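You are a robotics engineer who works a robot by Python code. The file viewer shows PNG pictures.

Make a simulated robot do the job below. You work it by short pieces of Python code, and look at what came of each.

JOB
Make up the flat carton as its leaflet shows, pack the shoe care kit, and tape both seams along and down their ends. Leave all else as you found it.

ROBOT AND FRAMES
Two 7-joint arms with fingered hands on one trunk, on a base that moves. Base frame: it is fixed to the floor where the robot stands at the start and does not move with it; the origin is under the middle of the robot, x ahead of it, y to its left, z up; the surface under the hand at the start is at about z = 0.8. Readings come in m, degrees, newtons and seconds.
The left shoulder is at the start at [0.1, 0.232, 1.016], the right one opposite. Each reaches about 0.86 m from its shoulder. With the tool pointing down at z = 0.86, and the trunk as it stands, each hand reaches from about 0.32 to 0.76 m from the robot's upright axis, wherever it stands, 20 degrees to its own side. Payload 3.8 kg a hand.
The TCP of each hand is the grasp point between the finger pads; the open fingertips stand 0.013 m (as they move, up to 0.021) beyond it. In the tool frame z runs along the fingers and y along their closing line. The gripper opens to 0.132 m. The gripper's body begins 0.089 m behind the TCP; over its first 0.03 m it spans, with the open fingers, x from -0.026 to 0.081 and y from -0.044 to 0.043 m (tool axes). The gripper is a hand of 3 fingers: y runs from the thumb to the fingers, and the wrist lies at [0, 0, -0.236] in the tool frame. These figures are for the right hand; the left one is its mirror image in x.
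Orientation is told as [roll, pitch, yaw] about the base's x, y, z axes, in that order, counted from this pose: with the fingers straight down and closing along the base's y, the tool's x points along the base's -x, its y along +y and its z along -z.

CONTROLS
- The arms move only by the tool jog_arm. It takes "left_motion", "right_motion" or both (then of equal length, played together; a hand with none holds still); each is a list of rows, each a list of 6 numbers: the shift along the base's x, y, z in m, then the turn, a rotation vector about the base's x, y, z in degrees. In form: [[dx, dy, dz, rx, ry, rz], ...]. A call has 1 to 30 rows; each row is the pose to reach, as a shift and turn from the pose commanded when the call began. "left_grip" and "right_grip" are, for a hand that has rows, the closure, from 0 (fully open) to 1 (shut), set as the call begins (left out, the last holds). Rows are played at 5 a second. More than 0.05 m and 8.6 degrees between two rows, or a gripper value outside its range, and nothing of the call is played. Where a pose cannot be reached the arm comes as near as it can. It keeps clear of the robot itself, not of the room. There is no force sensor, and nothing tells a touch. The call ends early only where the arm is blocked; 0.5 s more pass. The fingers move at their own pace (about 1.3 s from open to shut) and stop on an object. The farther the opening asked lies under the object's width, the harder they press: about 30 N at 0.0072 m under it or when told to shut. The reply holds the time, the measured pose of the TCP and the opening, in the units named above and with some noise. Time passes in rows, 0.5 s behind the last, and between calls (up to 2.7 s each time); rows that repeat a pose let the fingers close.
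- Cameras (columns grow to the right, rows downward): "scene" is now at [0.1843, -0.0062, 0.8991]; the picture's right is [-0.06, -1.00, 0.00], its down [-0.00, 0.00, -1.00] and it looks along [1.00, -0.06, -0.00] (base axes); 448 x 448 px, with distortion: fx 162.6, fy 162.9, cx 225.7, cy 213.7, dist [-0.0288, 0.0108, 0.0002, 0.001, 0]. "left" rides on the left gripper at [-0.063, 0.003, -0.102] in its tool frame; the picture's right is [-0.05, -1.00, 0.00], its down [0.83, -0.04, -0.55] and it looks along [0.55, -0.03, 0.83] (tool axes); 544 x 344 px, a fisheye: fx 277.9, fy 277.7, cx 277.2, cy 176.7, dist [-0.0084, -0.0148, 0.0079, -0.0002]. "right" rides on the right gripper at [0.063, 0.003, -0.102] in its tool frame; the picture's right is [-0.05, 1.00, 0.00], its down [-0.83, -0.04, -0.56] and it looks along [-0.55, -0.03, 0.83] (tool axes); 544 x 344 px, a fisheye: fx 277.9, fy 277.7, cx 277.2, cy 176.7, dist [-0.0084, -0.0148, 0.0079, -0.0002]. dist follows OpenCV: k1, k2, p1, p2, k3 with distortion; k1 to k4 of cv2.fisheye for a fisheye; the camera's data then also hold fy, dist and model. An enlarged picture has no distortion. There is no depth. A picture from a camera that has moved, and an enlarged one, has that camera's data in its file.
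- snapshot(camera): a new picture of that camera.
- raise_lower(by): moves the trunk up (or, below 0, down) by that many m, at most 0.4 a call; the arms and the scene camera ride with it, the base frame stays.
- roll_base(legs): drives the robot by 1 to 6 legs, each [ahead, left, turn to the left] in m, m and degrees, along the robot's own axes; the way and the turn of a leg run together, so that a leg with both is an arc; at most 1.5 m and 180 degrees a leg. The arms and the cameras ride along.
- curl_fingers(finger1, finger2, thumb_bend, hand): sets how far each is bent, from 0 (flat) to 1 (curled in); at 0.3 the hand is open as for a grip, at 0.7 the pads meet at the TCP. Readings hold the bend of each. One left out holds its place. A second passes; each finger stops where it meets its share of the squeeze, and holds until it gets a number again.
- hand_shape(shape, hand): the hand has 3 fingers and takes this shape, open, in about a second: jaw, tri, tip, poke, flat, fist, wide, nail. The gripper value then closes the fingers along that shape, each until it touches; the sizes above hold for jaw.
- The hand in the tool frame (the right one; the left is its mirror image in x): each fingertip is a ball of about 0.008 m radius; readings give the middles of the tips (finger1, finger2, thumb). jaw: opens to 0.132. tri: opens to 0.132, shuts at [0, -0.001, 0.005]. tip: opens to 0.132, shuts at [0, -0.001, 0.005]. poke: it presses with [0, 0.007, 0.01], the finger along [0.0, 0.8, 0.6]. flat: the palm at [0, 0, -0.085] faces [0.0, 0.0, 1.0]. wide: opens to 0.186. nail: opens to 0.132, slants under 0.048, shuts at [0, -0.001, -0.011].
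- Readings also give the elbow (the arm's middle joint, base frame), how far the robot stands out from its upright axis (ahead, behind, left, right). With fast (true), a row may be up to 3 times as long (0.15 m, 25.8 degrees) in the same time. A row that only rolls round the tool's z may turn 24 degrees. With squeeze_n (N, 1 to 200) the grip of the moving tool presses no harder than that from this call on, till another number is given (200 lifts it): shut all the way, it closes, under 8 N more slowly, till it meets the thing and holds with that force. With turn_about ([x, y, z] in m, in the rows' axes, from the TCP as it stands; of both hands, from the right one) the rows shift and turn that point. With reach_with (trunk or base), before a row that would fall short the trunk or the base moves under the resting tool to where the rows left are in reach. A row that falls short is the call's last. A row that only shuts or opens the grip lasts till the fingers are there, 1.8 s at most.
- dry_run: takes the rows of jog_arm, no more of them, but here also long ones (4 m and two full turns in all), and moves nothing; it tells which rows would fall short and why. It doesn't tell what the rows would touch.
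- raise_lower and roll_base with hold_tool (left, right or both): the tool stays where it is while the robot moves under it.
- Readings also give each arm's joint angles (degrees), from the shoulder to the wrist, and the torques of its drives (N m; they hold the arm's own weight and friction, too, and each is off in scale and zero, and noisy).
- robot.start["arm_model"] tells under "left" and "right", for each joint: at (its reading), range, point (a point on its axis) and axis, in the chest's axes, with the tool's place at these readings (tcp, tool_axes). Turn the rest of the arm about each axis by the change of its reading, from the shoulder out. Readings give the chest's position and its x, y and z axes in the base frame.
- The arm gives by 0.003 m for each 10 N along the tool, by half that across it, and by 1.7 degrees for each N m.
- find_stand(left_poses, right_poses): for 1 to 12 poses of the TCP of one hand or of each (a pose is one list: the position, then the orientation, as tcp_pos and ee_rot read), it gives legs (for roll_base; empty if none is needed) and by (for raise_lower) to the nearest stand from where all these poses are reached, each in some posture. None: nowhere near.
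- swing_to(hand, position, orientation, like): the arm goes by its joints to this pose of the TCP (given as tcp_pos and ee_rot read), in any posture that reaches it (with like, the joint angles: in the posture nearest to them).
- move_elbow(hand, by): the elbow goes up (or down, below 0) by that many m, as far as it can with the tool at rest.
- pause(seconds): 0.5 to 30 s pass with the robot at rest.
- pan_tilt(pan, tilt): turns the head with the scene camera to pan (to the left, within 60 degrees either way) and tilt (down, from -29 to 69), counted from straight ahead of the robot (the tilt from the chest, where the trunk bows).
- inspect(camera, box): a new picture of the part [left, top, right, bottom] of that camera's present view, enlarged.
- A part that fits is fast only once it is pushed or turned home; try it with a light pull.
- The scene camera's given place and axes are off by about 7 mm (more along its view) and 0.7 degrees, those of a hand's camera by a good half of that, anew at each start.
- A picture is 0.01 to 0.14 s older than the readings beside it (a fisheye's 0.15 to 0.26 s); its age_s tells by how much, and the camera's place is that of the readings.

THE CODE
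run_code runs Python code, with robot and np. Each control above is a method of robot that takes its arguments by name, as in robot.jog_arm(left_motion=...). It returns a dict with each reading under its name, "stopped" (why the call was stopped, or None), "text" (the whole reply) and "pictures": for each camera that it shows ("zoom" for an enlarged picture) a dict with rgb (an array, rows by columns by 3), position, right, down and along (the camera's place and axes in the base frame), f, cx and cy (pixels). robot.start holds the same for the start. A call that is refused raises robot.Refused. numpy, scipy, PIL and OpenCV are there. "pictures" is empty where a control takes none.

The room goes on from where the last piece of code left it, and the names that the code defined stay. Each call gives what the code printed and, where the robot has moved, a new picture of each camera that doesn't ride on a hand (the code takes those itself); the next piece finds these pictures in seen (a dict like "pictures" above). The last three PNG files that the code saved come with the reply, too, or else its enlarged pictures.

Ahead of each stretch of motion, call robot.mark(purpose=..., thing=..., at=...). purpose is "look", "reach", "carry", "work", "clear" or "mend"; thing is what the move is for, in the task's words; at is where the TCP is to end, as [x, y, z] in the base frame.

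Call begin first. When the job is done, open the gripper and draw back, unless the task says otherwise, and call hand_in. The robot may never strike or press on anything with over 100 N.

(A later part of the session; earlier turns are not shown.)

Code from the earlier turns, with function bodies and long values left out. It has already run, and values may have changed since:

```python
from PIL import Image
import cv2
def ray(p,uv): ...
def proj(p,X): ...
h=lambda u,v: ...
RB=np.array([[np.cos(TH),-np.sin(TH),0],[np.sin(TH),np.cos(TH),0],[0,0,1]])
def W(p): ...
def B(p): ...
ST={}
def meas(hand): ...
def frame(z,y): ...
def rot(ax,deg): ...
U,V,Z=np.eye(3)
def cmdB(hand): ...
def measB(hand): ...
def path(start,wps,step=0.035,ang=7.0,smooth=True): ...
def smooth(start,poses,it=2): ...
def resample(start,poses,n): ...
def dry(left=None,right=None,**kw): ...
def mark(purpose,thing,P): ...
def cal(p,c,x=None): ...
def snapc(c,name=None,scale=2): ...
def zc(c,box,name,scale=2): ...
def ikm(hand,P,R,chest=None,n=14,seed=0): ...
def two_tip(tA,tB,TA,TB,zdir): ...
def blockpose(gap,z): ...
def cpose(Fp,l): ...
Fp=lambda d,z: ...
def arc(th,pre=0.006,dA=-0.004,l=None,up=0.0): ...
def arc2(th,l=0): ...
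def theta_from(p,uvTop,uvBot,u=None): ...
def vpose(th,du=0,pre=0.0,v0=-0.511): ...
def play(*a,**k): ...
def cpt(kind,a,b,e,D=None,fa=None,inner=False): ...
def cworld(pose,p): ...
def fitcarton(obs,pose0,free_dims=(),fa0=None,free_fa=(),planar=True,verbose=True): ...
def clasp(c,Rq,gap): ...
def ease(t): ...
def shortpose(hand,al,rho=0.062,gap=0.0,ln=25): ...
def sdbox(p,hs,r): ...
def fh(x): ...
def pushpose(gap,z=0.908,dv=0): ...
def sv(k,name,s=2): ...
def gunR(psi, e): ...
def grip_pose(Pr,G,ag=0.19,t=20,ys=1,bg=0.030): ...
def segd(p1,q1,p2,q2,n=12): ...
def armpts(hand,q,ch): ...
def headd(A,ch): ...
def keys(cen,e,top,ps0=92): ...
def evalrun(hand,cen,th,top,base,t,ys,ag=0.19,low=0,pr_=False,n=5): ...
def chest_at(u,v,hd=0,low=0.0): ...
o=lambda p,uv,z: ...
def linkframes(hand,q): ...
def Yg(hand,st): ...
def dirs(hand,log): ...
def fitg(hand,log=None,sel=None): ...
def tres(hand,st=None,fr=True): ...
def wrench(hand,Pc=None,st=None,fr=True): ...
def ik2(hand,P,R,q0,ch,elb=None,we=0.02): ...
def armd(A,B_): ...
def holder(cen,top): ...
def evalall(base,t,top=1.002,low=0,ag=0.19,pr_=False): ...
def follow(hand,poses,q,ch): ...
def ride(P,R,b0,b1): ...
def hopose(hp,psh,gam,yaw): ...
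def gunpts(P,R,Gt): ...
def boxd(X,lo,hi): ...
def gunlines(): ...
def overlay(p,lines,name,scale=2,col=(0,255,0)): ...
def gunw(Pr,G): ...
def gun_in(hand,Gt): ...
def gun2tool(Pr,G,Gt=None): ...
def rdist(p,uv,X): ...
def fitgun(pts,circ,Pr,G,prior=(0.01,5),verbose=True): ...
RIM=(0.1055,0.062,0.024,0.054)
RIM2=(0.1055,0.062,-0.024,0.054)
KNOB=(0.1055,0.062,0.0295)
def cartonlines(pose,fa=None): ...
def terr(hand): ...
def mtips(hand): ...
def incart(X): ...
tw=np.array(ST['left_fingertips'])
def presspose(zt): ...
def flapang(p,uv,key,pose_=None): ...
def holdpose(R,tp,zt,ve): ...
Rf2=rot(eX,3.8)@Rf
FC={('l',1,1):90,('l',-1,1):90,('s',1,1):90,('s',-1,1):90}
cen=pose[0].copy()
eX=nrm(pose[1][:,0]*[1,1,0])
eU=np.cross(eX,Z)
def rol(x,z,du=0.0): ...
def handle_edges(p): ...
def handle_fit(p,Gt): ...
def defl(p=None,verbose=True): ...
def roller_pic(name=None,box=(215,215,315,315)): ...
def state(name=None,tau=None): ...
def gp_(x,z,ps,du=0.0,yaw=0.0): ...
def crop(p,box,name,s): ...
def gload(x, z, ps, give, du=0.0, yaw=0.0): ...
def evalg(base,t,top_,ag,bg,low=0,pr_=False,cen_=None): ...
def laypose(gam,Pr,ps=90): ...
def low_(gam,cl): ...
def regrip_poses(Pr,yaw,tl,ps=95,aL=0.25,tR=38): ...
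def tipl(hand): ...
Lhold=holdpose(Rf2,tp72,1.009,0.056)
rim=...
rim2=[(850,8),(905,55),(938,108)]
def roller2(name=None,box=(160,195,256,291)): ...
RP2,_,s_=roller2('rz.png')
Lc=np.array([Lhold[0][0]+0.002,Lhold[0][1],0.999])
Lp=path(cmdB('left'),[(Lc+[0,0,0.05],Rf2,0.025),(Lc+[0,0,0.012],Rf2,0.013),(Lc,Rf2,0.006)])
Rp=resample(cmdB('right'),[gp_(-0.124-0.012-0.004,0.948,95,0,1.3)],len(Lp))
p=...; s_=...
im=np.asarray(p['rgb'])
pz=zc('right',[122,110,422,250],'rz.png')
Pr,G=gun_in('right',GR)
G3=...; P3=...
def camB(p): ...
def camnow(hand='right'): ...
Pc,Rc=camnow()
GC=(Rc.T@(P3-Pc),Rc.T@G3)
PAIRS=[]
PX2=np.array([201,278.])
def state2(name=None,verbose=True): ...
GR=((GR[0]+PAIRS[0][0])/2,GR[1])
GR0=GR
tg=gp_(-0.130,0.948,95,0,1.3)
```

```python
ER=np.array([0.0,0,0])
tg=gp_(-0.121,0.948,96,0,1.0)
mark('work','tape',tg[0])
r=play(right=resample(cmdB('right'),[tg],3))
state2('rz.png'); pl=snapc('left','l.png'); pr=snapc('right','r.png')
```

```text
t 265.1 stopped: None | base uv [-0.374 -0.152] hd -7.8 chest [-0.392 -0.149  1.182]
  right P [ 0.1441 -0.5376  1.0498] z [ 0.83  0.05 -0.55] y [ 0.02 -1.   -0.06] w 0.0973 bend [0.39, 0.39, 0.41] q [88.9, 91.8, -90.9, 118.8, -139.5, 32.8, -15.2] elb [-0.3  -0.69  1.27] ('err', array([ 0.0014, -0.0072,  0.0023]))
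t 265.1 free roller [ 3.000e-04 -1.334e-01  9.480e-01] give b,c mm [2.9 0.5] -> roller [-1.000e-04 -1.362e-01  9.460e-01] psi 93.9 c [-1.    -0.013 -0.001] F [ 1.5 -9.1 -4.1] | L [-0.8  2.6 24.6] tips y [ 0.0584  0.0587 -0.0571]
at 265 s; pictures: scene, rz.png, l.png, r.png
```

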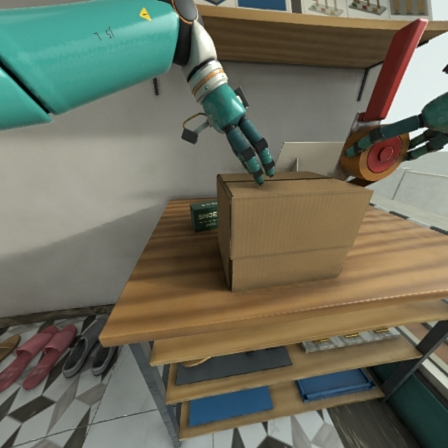

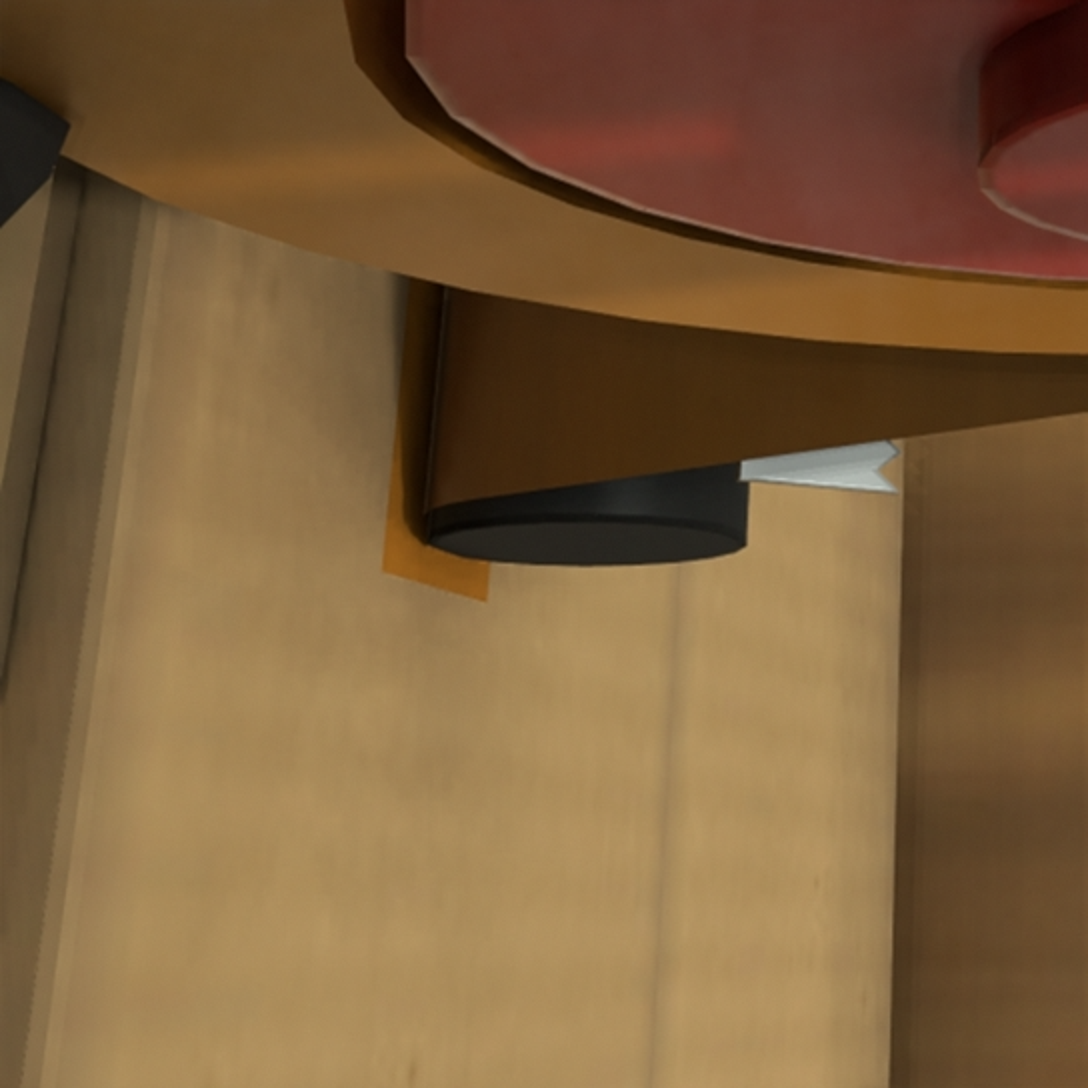

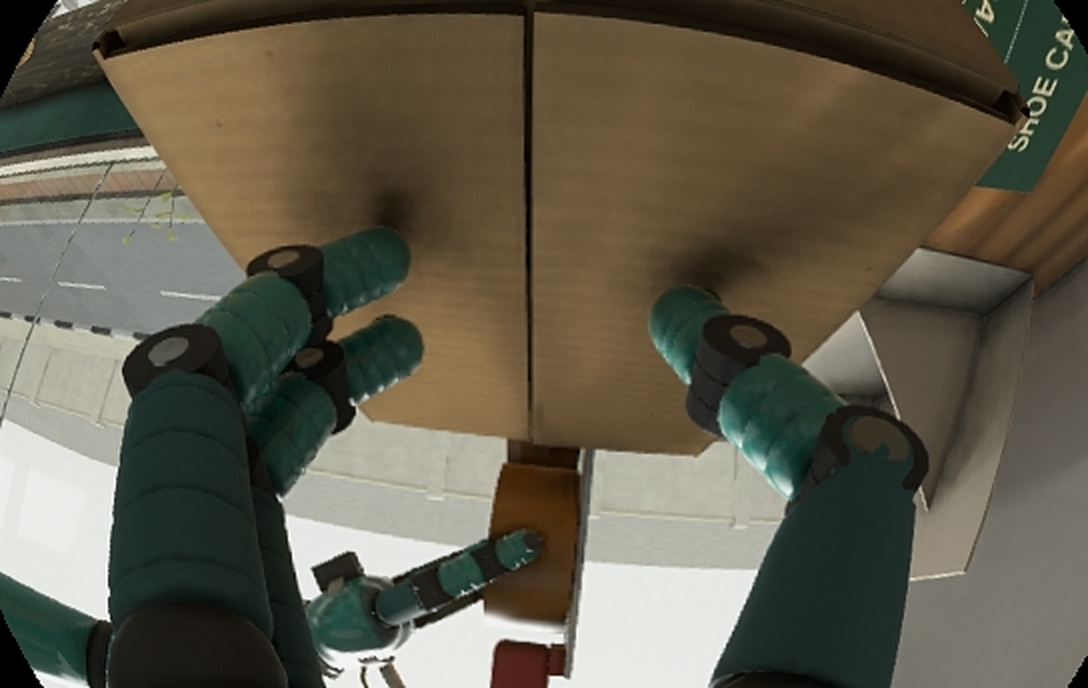

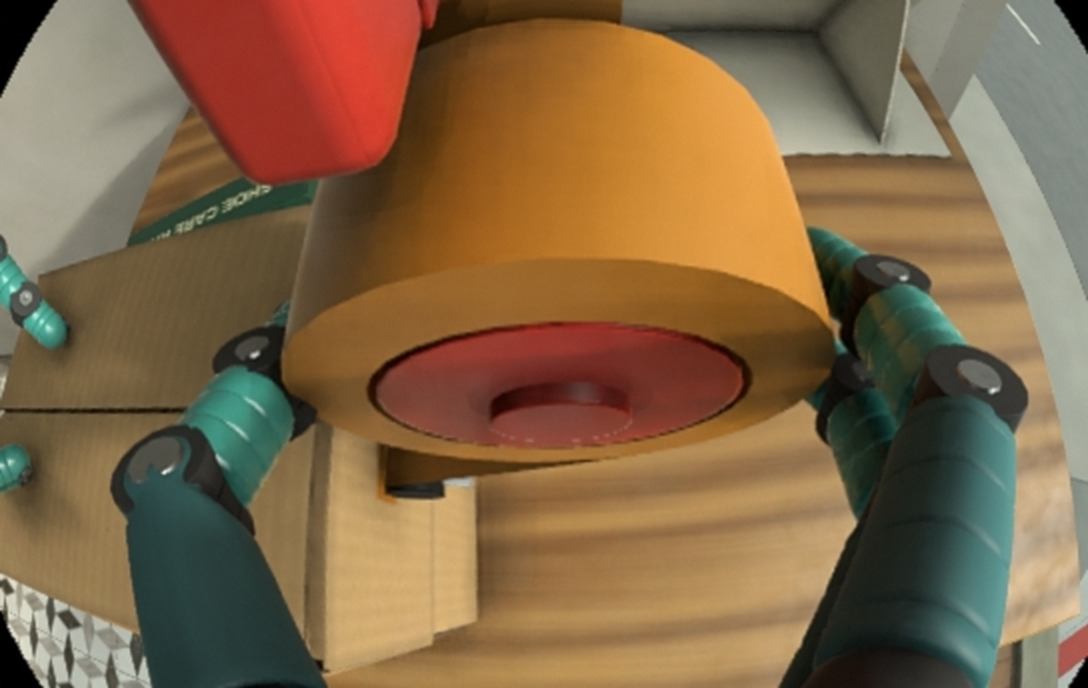

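```python
x,p,s_=roller2()
def onx(p,uv,x):
    o_=incart(B(p['position']))[0]; d=(RB.T@ray(p,h(*uv))[0])@np.c_[eU,eX,Z]; return (o_+d*(x-o_[1])/d[1]).round(4)
for uv in[(383,570),(487,601),(407,280),(678,600),(652,1080),(157,205),(45,1080)]: print(uv,onx(p,uv,-0.124))
pr=snapc('right'); pl=snapc('left')
for uv in[(10,410),(180,410),(322,668),(475,622),(305,660)]: print(uv,incart(o(pr,uv,1.001)).round(4))
for uv in[(529,15),(528,250),(531,441),(372,420),(698,455),(103,60),(1018,122)]: print(uv,incart(o(pl,uv,1.001)).round(4))
print(incart(mtips('left')).round(4))
pz=zc('right',[130,170,270,344],'rz.png')
```

```text
(383, 570) [-0.0288 -0.124   0.9571]
(487, 601) [-0.0287 -0.124   0.9369]
(407, 280) [-0.0073 -0.124   0.9588]
(678, 600) [-0.023  -0.124   0.8895]
(652, 1080) [-0.0659 -0.124   0.8868]
(157, 205) [-0.0112 -0.124   0.9964]
(45, 1080) [-0.0618 -0.124   0.9938]
(10, 410) [[-0.0067  0.0992  1.001 ]]
(180, 410) [[-0.0059 -0.0542  1.001 ]]
(322, 668) [[-0.089  -0.1262  1.001 ]]
(475, 622) [[-0.0699 -0.1744  1.001 ]]
(305, 660) [[-0.0874 -0.1201  1.001 ]]
(529, 15) [[-0.0049  0.1174  1.001 ]]
(528, 250) [[-0.0047  0.056   1.001 ]]
(531, 441) [[-0.0035 -0.114   1.001 ]]
(372, 420) [[-0.088  -0.1131  1.001 ]]
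(698, 455) [[ 0.0827 -0.1097  1.001 ]]
(103, 60) [[-0.0893  0.1165  1.001 ]]
(1018, 122) [[0.0796 0.121  1.001 ]]
[[-0.0375  0.0602  1.0071]
 [-0.0356  0.0398  1.0197]
 [ 0.0328  0.0498  1.0097]]
at 265 s; pictures: right.png, left.png, rz.png
```

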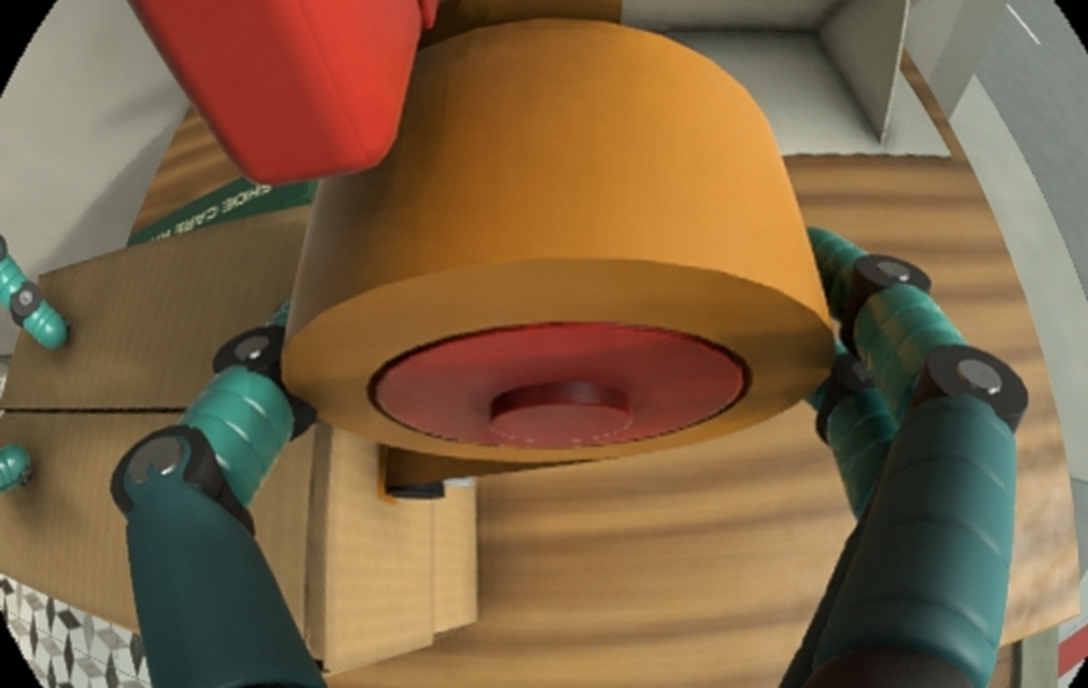

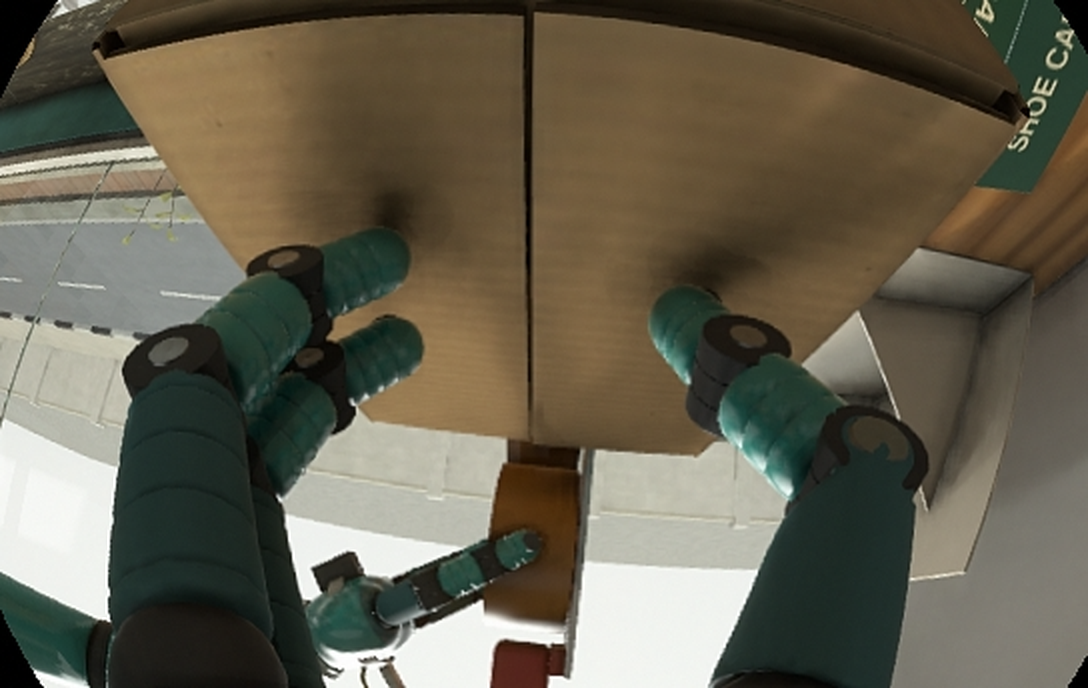

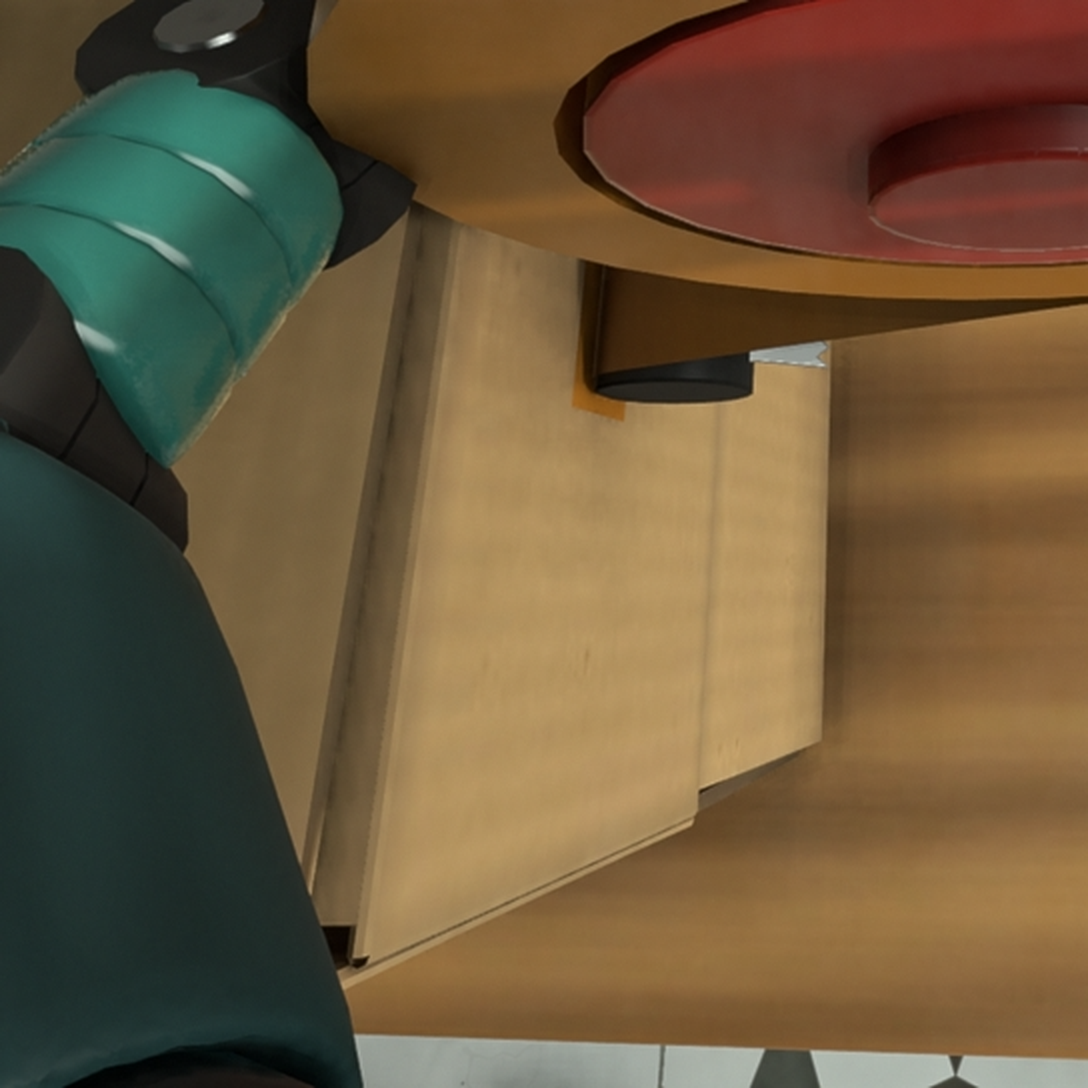

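```python
def gF(x,z,ps,Fx,Fz,du=-0.003,yaw=1.0,cx=0.00095,cz=0.00045,cr=0.055):
    # command so that the roller sits at (x,z), gun at ps, while the carton pushes it with (Fx,Fz)
    p=np.radians(ps); a=np.array([np.cos(p),np.sin(p)]); b=np.array([-np.sin(p),np.cos(p)]); r=-0.1055*a-0.062*b
    M=r[0]*Fz-r[1]*Fx; th=cr*M; d=th*np.array([-r[1],r[0]])+np.array([cx*Fx,cz*Fz])
    return gp_(x-d[0],z-d[1],ps-np.degrees(th),du,yaw)
t_=gF(-0.136,0.946,93,-9.3,0); print(t_[0],cmdB('right')[0])
ps=[gF(-0.136,z,93,-9.3,0,du=-0.002) for z in np.linspace(0.946,0.984,6)[1:]]
mark('work','tape',ps[-1][0])
r=play(right=ps)
state2('rz.png'); pl=snapc('left','l.png'); pr=snapc('right','r.png')
```

```text
[ 0.13962957 -0.53127089  1.04904039] [ 0.14262082 -0.53041983  1.04750884]
t 266.5 stopped: None | base uv [-0.374 -0.152] hd -7.8 chest [-0.394 -0.148  1.186]
  right P [ 0.1402 -0.5382  1.0869] z [ 0.83  0.05 -0.55] y [ 0.02 -1.   -0.05] w 0.0974 bend [0.39, 0.39, 0.42] q [95.6, 93.7, -92.6, 119.2, -130.0, 34.4, -22.2] elb [-0.31 -0.69  1.29] ('err', array([-0.0004, -0.007 , -0.0001]))
t 266.5 free roller [-0.0027 -0.1325  0.9855] give b,c mm [3.1 1.6] -> roller [-0.0042 -0.1355  0.9835] psi 93.7 c [-1.    -0.014  0.   ] F [ -0.5 -10.6  -2.2] | L [-0.5  2.7 24.5] tips y [ 0.0584  0.0587 -0.0571]
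at 267 s; pictures: scene, rz.png, l.png, r.png
```

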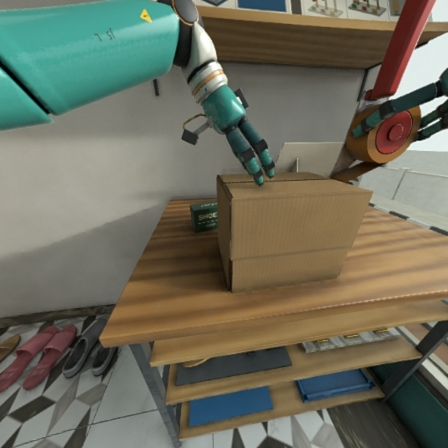

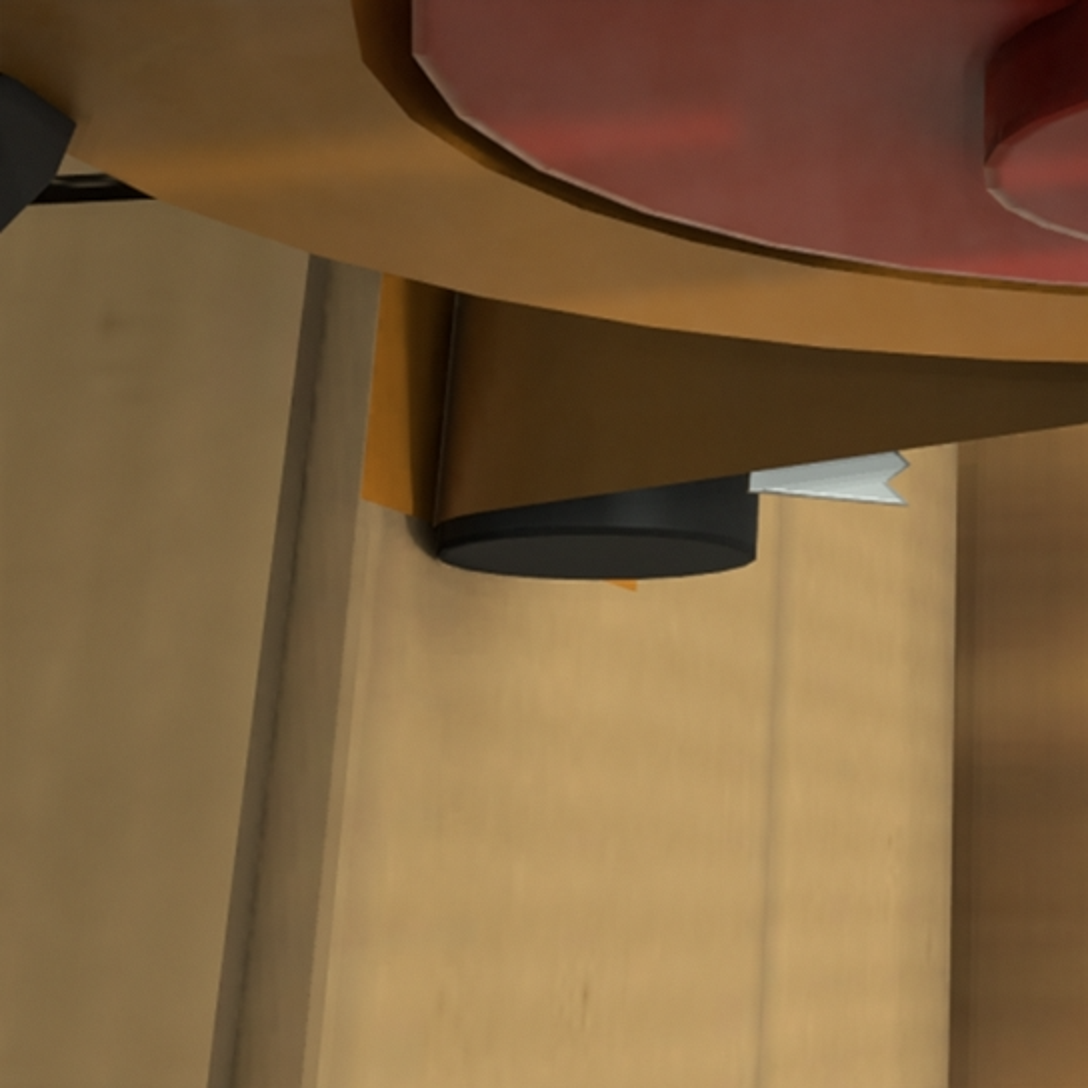

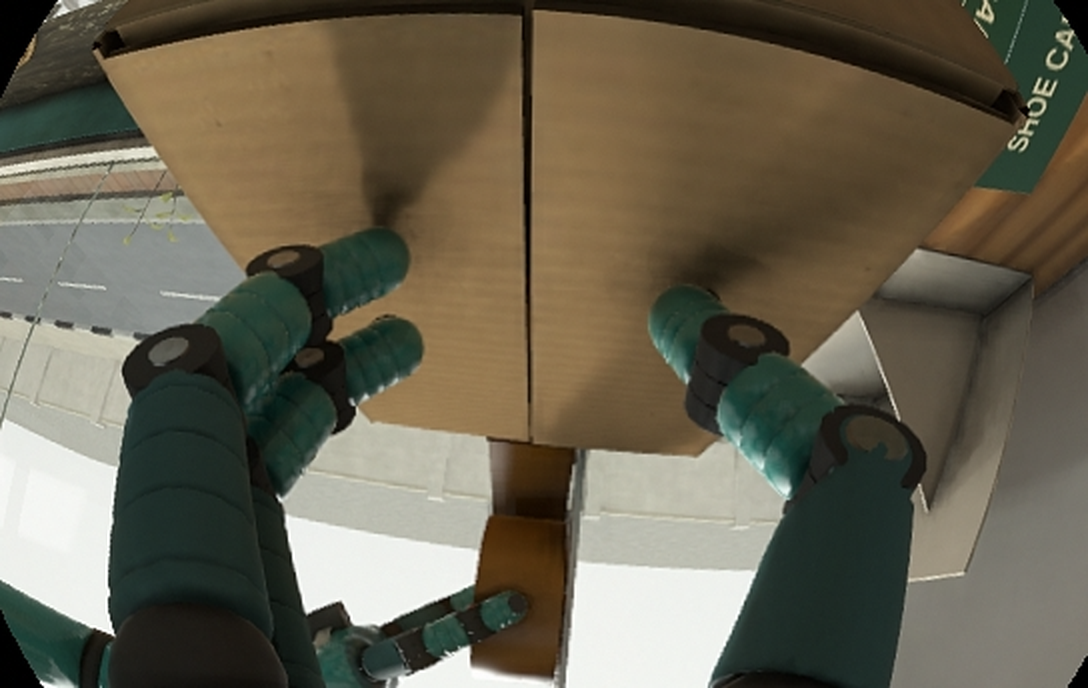

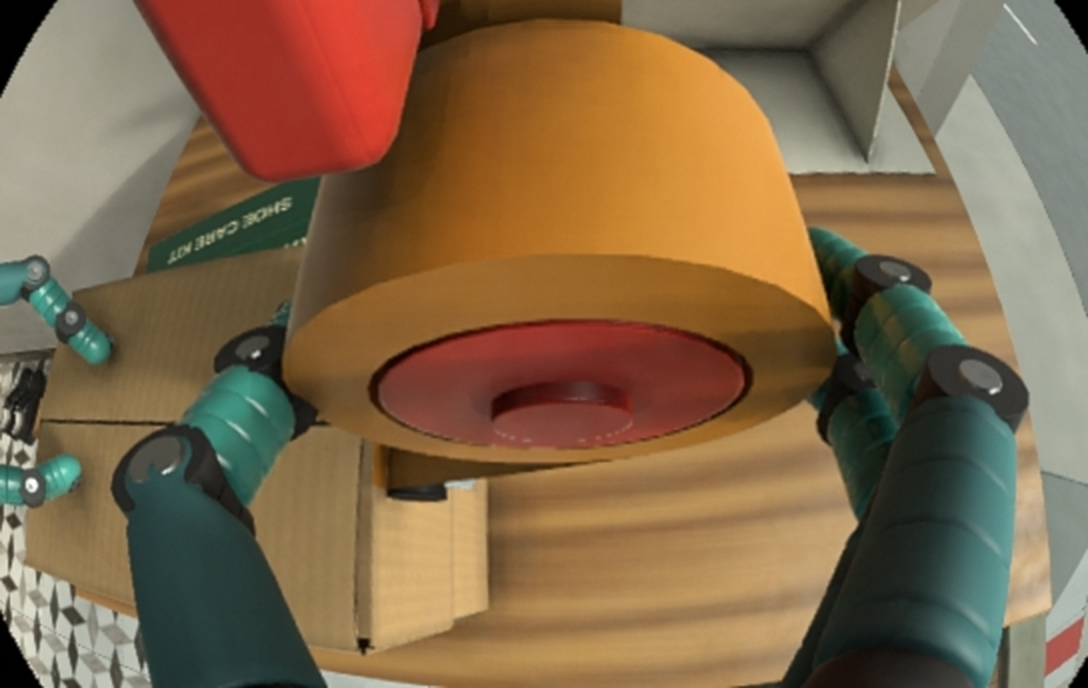

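```python
def corner_in(xw,zw,xf,zf,F,ps0,ps1,du,angs=(0,25,50,70,90)):
    out=[]
    for t in angs:
        n=np.array([-np.cos(np.radians(t)),np.sin(np.radians(t))]); c1=np.array([xw,zw]); c2=np.array([xf,zf])
        c_=c1 if c1@n>=c2@n else c2; p=c_+0.012*n
        out.append(gF(p[0],p[1],ps0+(ps1-ps0)*t/90,F*n[0],F*n[1],du=du,yaw=1.0*(1-t/90)))
    return out
ps=corner_in(-0.124,0.9965,-0.118,1.001,9.5,93,90,-0.002)
ps+=[gF(x,1.013,90,0,10,du=-0.002,yaw=0) for x in(-0.108,-0.096,-0.084)]
for p_ in ps: print(incart(p_[0]+p_[1]@GR0[0])[0].round(4))
mark('work','tape',ps[-1][0])
r=play(right=ps)
state2('rz.png'); pl=snapc('left','l.png'); pr=snapc('right','r.png')
```

```text
[-0.002  -0.1215  1.0001]
[-0.002  -0.1232  1.002 ]
[-0.002 -0.125  1.003]
[-0.002  -0.1203  1.0075]
[-0.002  -0.1214  1.0067]
[-0.002  -0.1116  1.0064]
[-0.002  -0.0996  1.0064]
[-0.002  -0.0876  1.0064]
t 269.2 stopped: None | base uv [-0.374 -0.152] hd -7.8 chest [-0.394 -0.148  1.184]
  right P [ 0.1383 -0.4822  1.1169] z [ 0.84 -0.01 -0.55] y [ 0.01 -1.    0.03] w 0.0969 bend [0.4, 0.4, 0.41] q [99.5, 87.5, -88.3, 124.5, -131.8, 49.7, -17.6] elb [-0.28 -0.68  1.3 ] ('err', array([-0.0005,  0.0003,  0.002 ]))
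t 269.2 free roller [-0.0017 -0.0862  1.0106] give b,c mm [ 0.3 -0.8] -> roller [-9.0000e-04 -8.6500e-02  1.0105e+00] psi 88.8 c [-1.    -0.002 -0.002] F [ 2.  -0.5  2.6] | L [ 0.2 -0.5 23.5] tips y [ 0.0577  0.0576 -0.0579]
at 269 s; pictures: scene, rz.png, l.png, r.png
```

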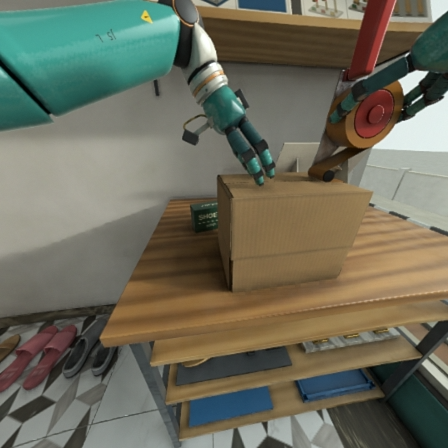

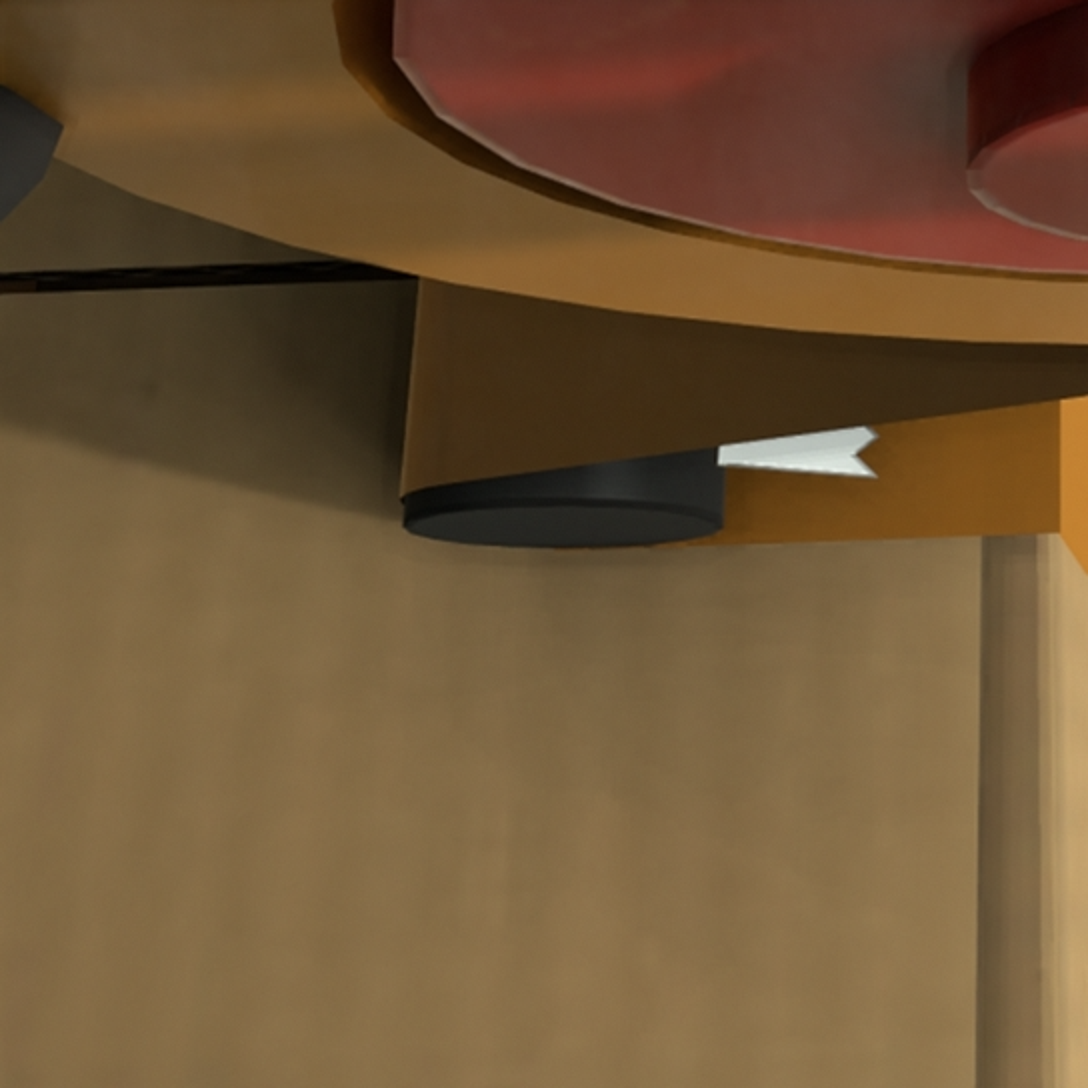

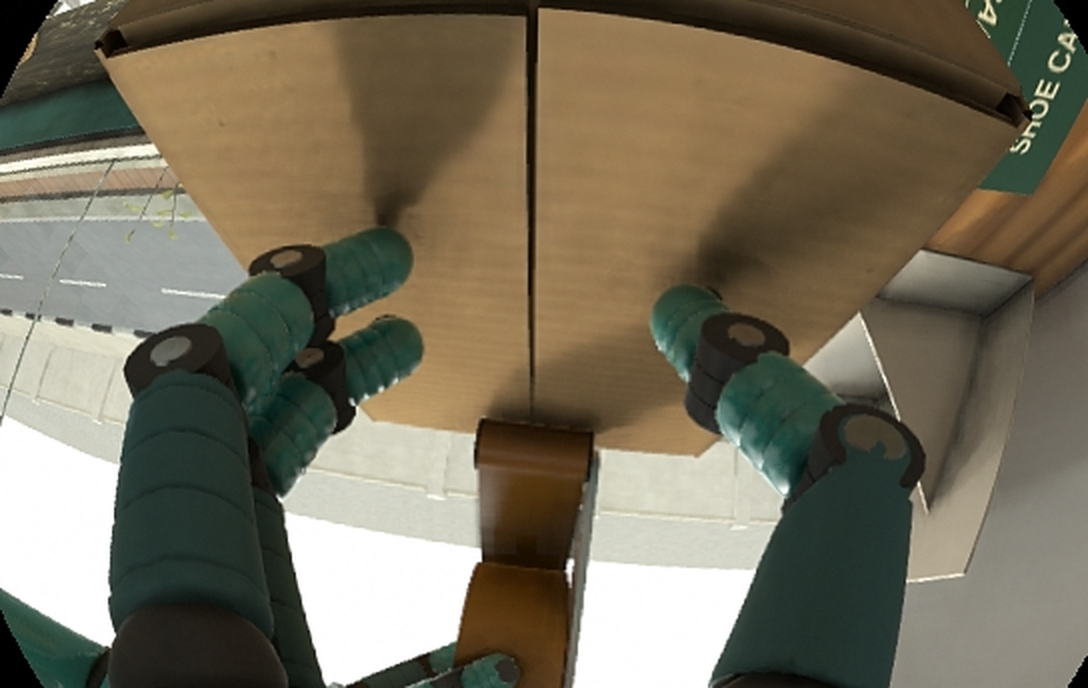

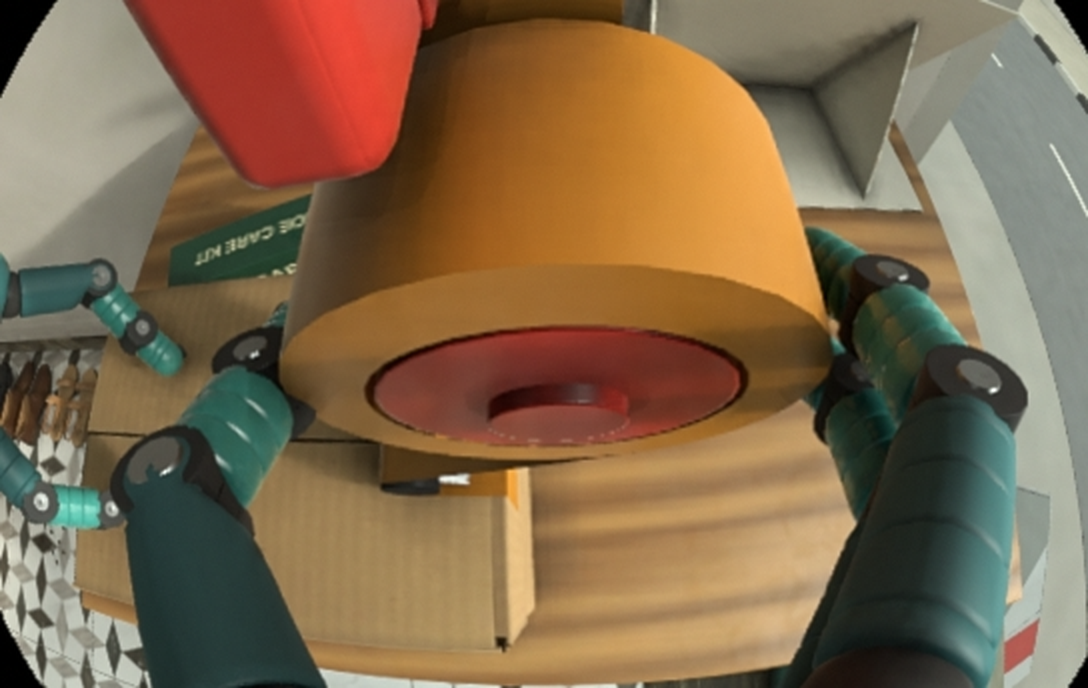

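```python
ps=[gF(x,1.011,90,0,10,du=-0.003,yaw=0) for x in np.linspace(-0.086,0.006,7)[1:]]
mark('work','tape',ps[-1][0])
r=play(right=ps)
state2('rz.png'); pl=snapc('left','l.png'); pr=snapc('right','r.png')
# plan of the left hand's move to the carton's left end
cs=cen-eU*0.004
Rend=frame(-eX*np.sin(np.radians(87))-Z*np.cos(np.radians(87)),-eU)
Lend=np.array([cs[0],cs[1],0.905])+eX*0.090
PL,RL=cmdB('left')
Lp=path((PL,RL),[(PL+np.array([0,0.008,0.035]),RL,0.02),(np.array([cs[0],cs[1],1.03])+eX*0.135,rot(eU,-22)@RL,0.035),(Lend+eX*0.075+Z*0.05,Rend,0.035),(Lend+eX*0.05,Rend,0.025)])
Lp=smooth((PL,RL),Lp,1)
for p_ in Lp: print(incart(p_[0])[0].round(3),p_[1][:,2].round(2),incart(p_[0]+tw@p_[1].T)[:,1:].round(3).tolist())
dry(left=Lp+[(Lend,Rend)])
```

```text
t 270.8 stopped: None | base uv [-0.374 -0.152] hd -7.8 chest [-0.393 -0.148  1.184]
  right P [ 0.136  -0.3946  1.1164] z [ 0.84 -0.01 -0.55] y [ 0.01 -1.    0.02] w 0.0968 bend [0.4, 0.4, 0.42] q [102.7, 75.1, -86.8, 128.1, -135.5, 62.8, -5.3] elb [-0.21 -0.64  1.3 ] ('err', array([-0.0009, -0.0021,  0.0035]))
t 270.8 free roller [-0.002   0.0016  1.0089] give b,c mm [-0.8 -0.5] -> roller [-0.0015  0.0024  1.0093] psi 89.2 c [-1.    -0.    -0.008] F [ 1.2 -0.6  6.6] | L [-1.3 -0.5 22.3] tips y [ 0.0577  0.0576 -0.0579]
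[0.002 0.057 1.016] [-0.05 -0.53 -0.85] [[0.074, 1.026], [0.053, 1.04], [0.065, 1.023]]
[0.002 0.065 1.029] [-0.05 -0.55 -0.83] [[0.082, 1.039], [0.061, 1.053], [0.073, 1.035]]
[1.000e-03 8.000e-02 1.033e+00] [-0.05 -0.61 -0.79] [[0.097, 1.041], [0.077, 1.057], [0.088, 1.038]]
[-1.000e-03  9.800e-02  1.032e+00] [-0.05 -0.68 -0.73] [[0.116, 1.039], [0.098, 1.056], [0.107, 1.036]]
[-0.002  0.117  1.031] [-0.05 -0.75 -0.66] [[0.135, 1.036], [0.119, 1.055], [0.126, 1.034]]
[-0.004  0.132  1.026] [-0.04 -0.81 -0.58] [[0.151, 1.029], [0.136, 1.05], [0.142, 1.029]]
[-0.004  0.141  1.015] [-0.03 -0.87 -0.49] [[0.16, 1.015], [0.147, 1.037], [0.152, 1.017]]
[-0.004  0.147  1.   ] [-0.02 -0.92 -0.39] [[0.164, 0.997], [0.155, 1.02], [0.159, 1.002]]
[-0.004  0.153  0.985] [-0.01 -0.96 -0.28] [[0.169, 0.979], [0.162, 1.003], [0.166, 0.987]]
[-0.004  0.159  0.97 ] [ 0.   -0.99 -0.17] [[0.173, 0.961], [0.169, 0.986], [0.173, 0.971]]
[-0.004  0.161  0.955] [ 0.01 -1.   -0.08] [[0.174, 0.943], [0.173, 0.968], [0.176, 0.956]]
[-0.004  0.157  0.938] [ 0.01 -1.   -0.05] [[0.169, 0.926], [0.168, 0.952], [0.172, 0.939]]
[-0.004  0.148  0.922] [ 0.01 -1.   -0.05] [[0.161, 0.91], [0.16, 0.935], [0.163, 0.923]]
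[-0.004  0.14   0.905] [ 0.01 -1.   -0.05] [[0.152, 0.893], [0.151, 0.918], [0.155, 0.906]]
every row is in reach
left fingertips at the last pose, as now bent (base frame): [[0.464, -0.049, 0.898], [0.464, -0.051, 0.922], [0.532, -0.039, 0.91]]
at 271 s; pictures: scene, rz.png, l.png, r.png
```

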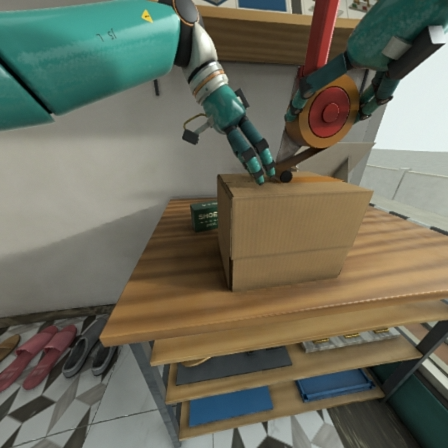

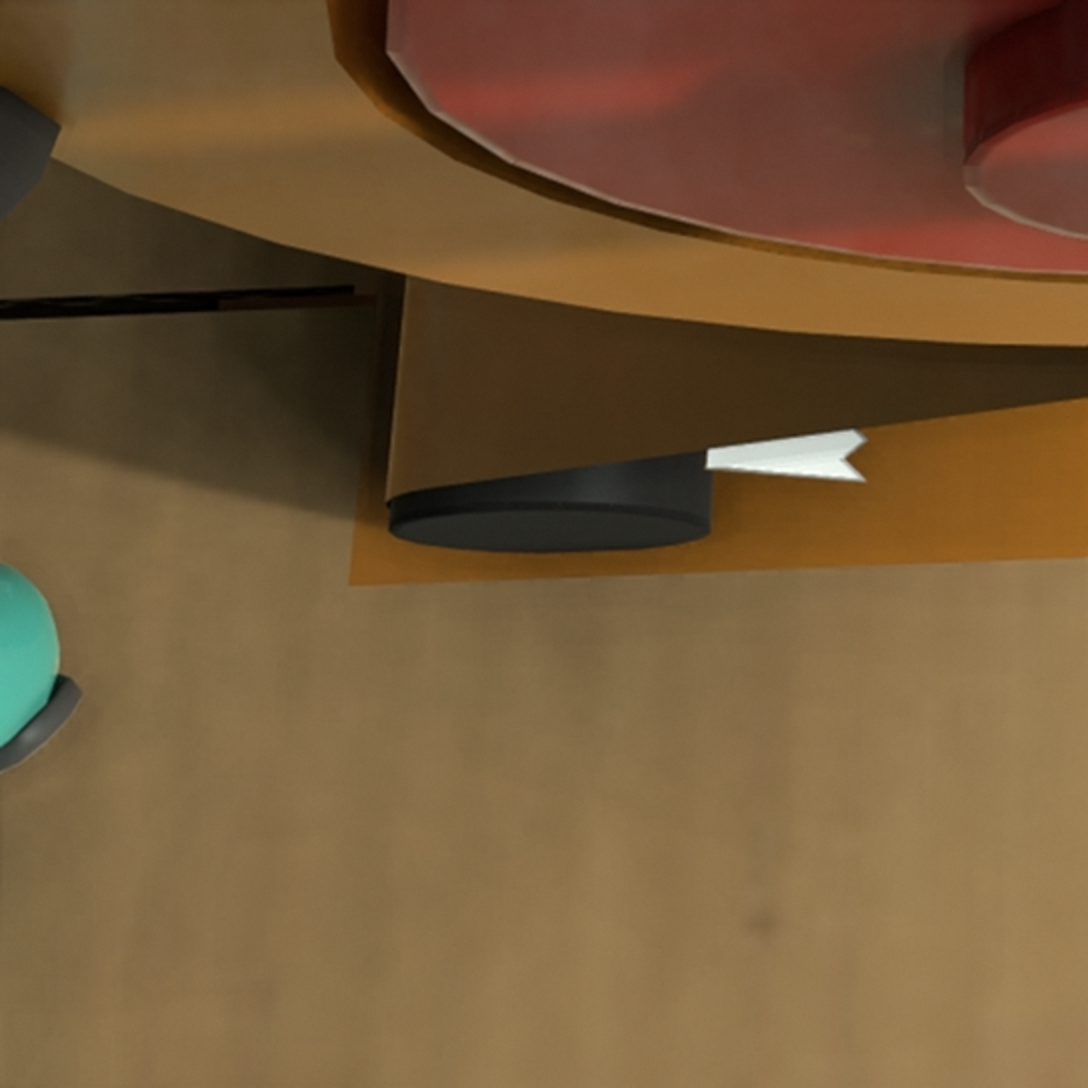

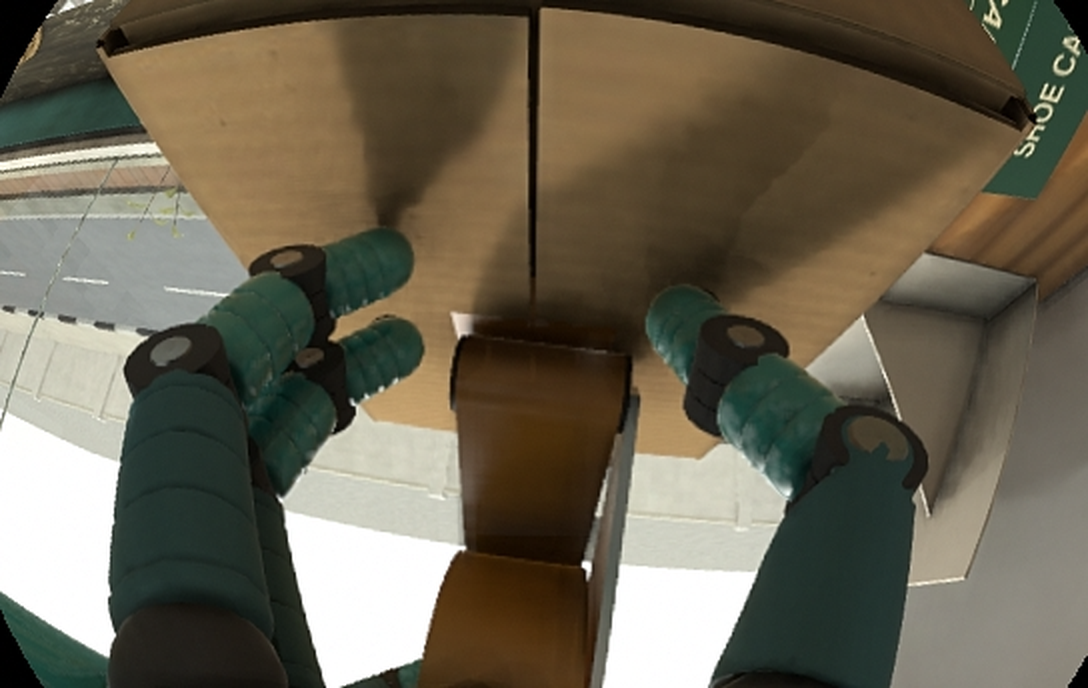

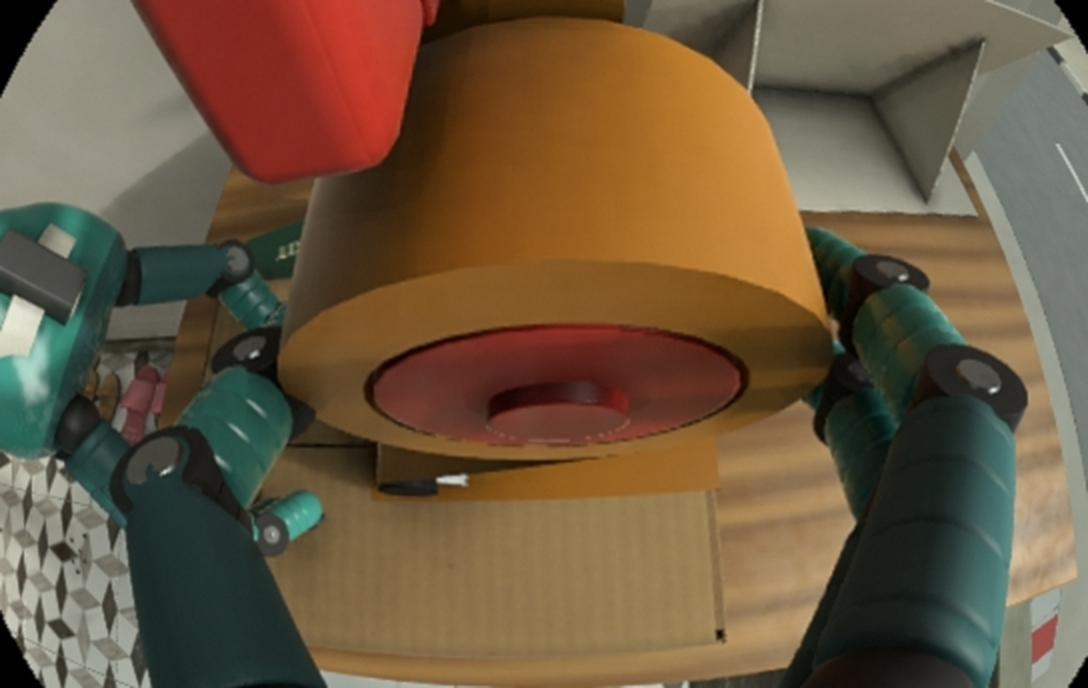

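```python
mark('reach','carton',Lp[-1][0])
r=play(left=Lp[:4])
state2(); pl=snapc('left','l.png'); pr=snapc('right','r.png')
```

```text
t 273.0 stopped: None | base uv [-0.374 -0.152] hd -7.8 chest [-0.392 -0.149  1.184]
  left P [ 0.1406 -0.2407  1.0365] z [-0.04 -0.68 -0.73] y [-1.    0.    0.06] w 0.0519 bend [0.54, 0.55, 0.54] q [67.0, 29.3, -28.5, 84.7, -97.0, 84.5, 62.6] elb [-0.02  0.12  1.07] ('err', array([-0.0029, -0.0015,  0.0045]))
t 273.0 free roller [-0.0015  0.0031  1.0079] give b,c mm [-1.2 -0.5] -> roller [-1.0000e-03  4.3000e-03  1.0087e+00] psi 89.2 c [-1.    -0.    -0.004] F [ 2.2 -0.1  5. ] | L [-0.3 -0.5 -0.9] tips y [ 0.0577  0.057  -0.0579]
at 273 s; pictures: scene, l.png, r.png
```

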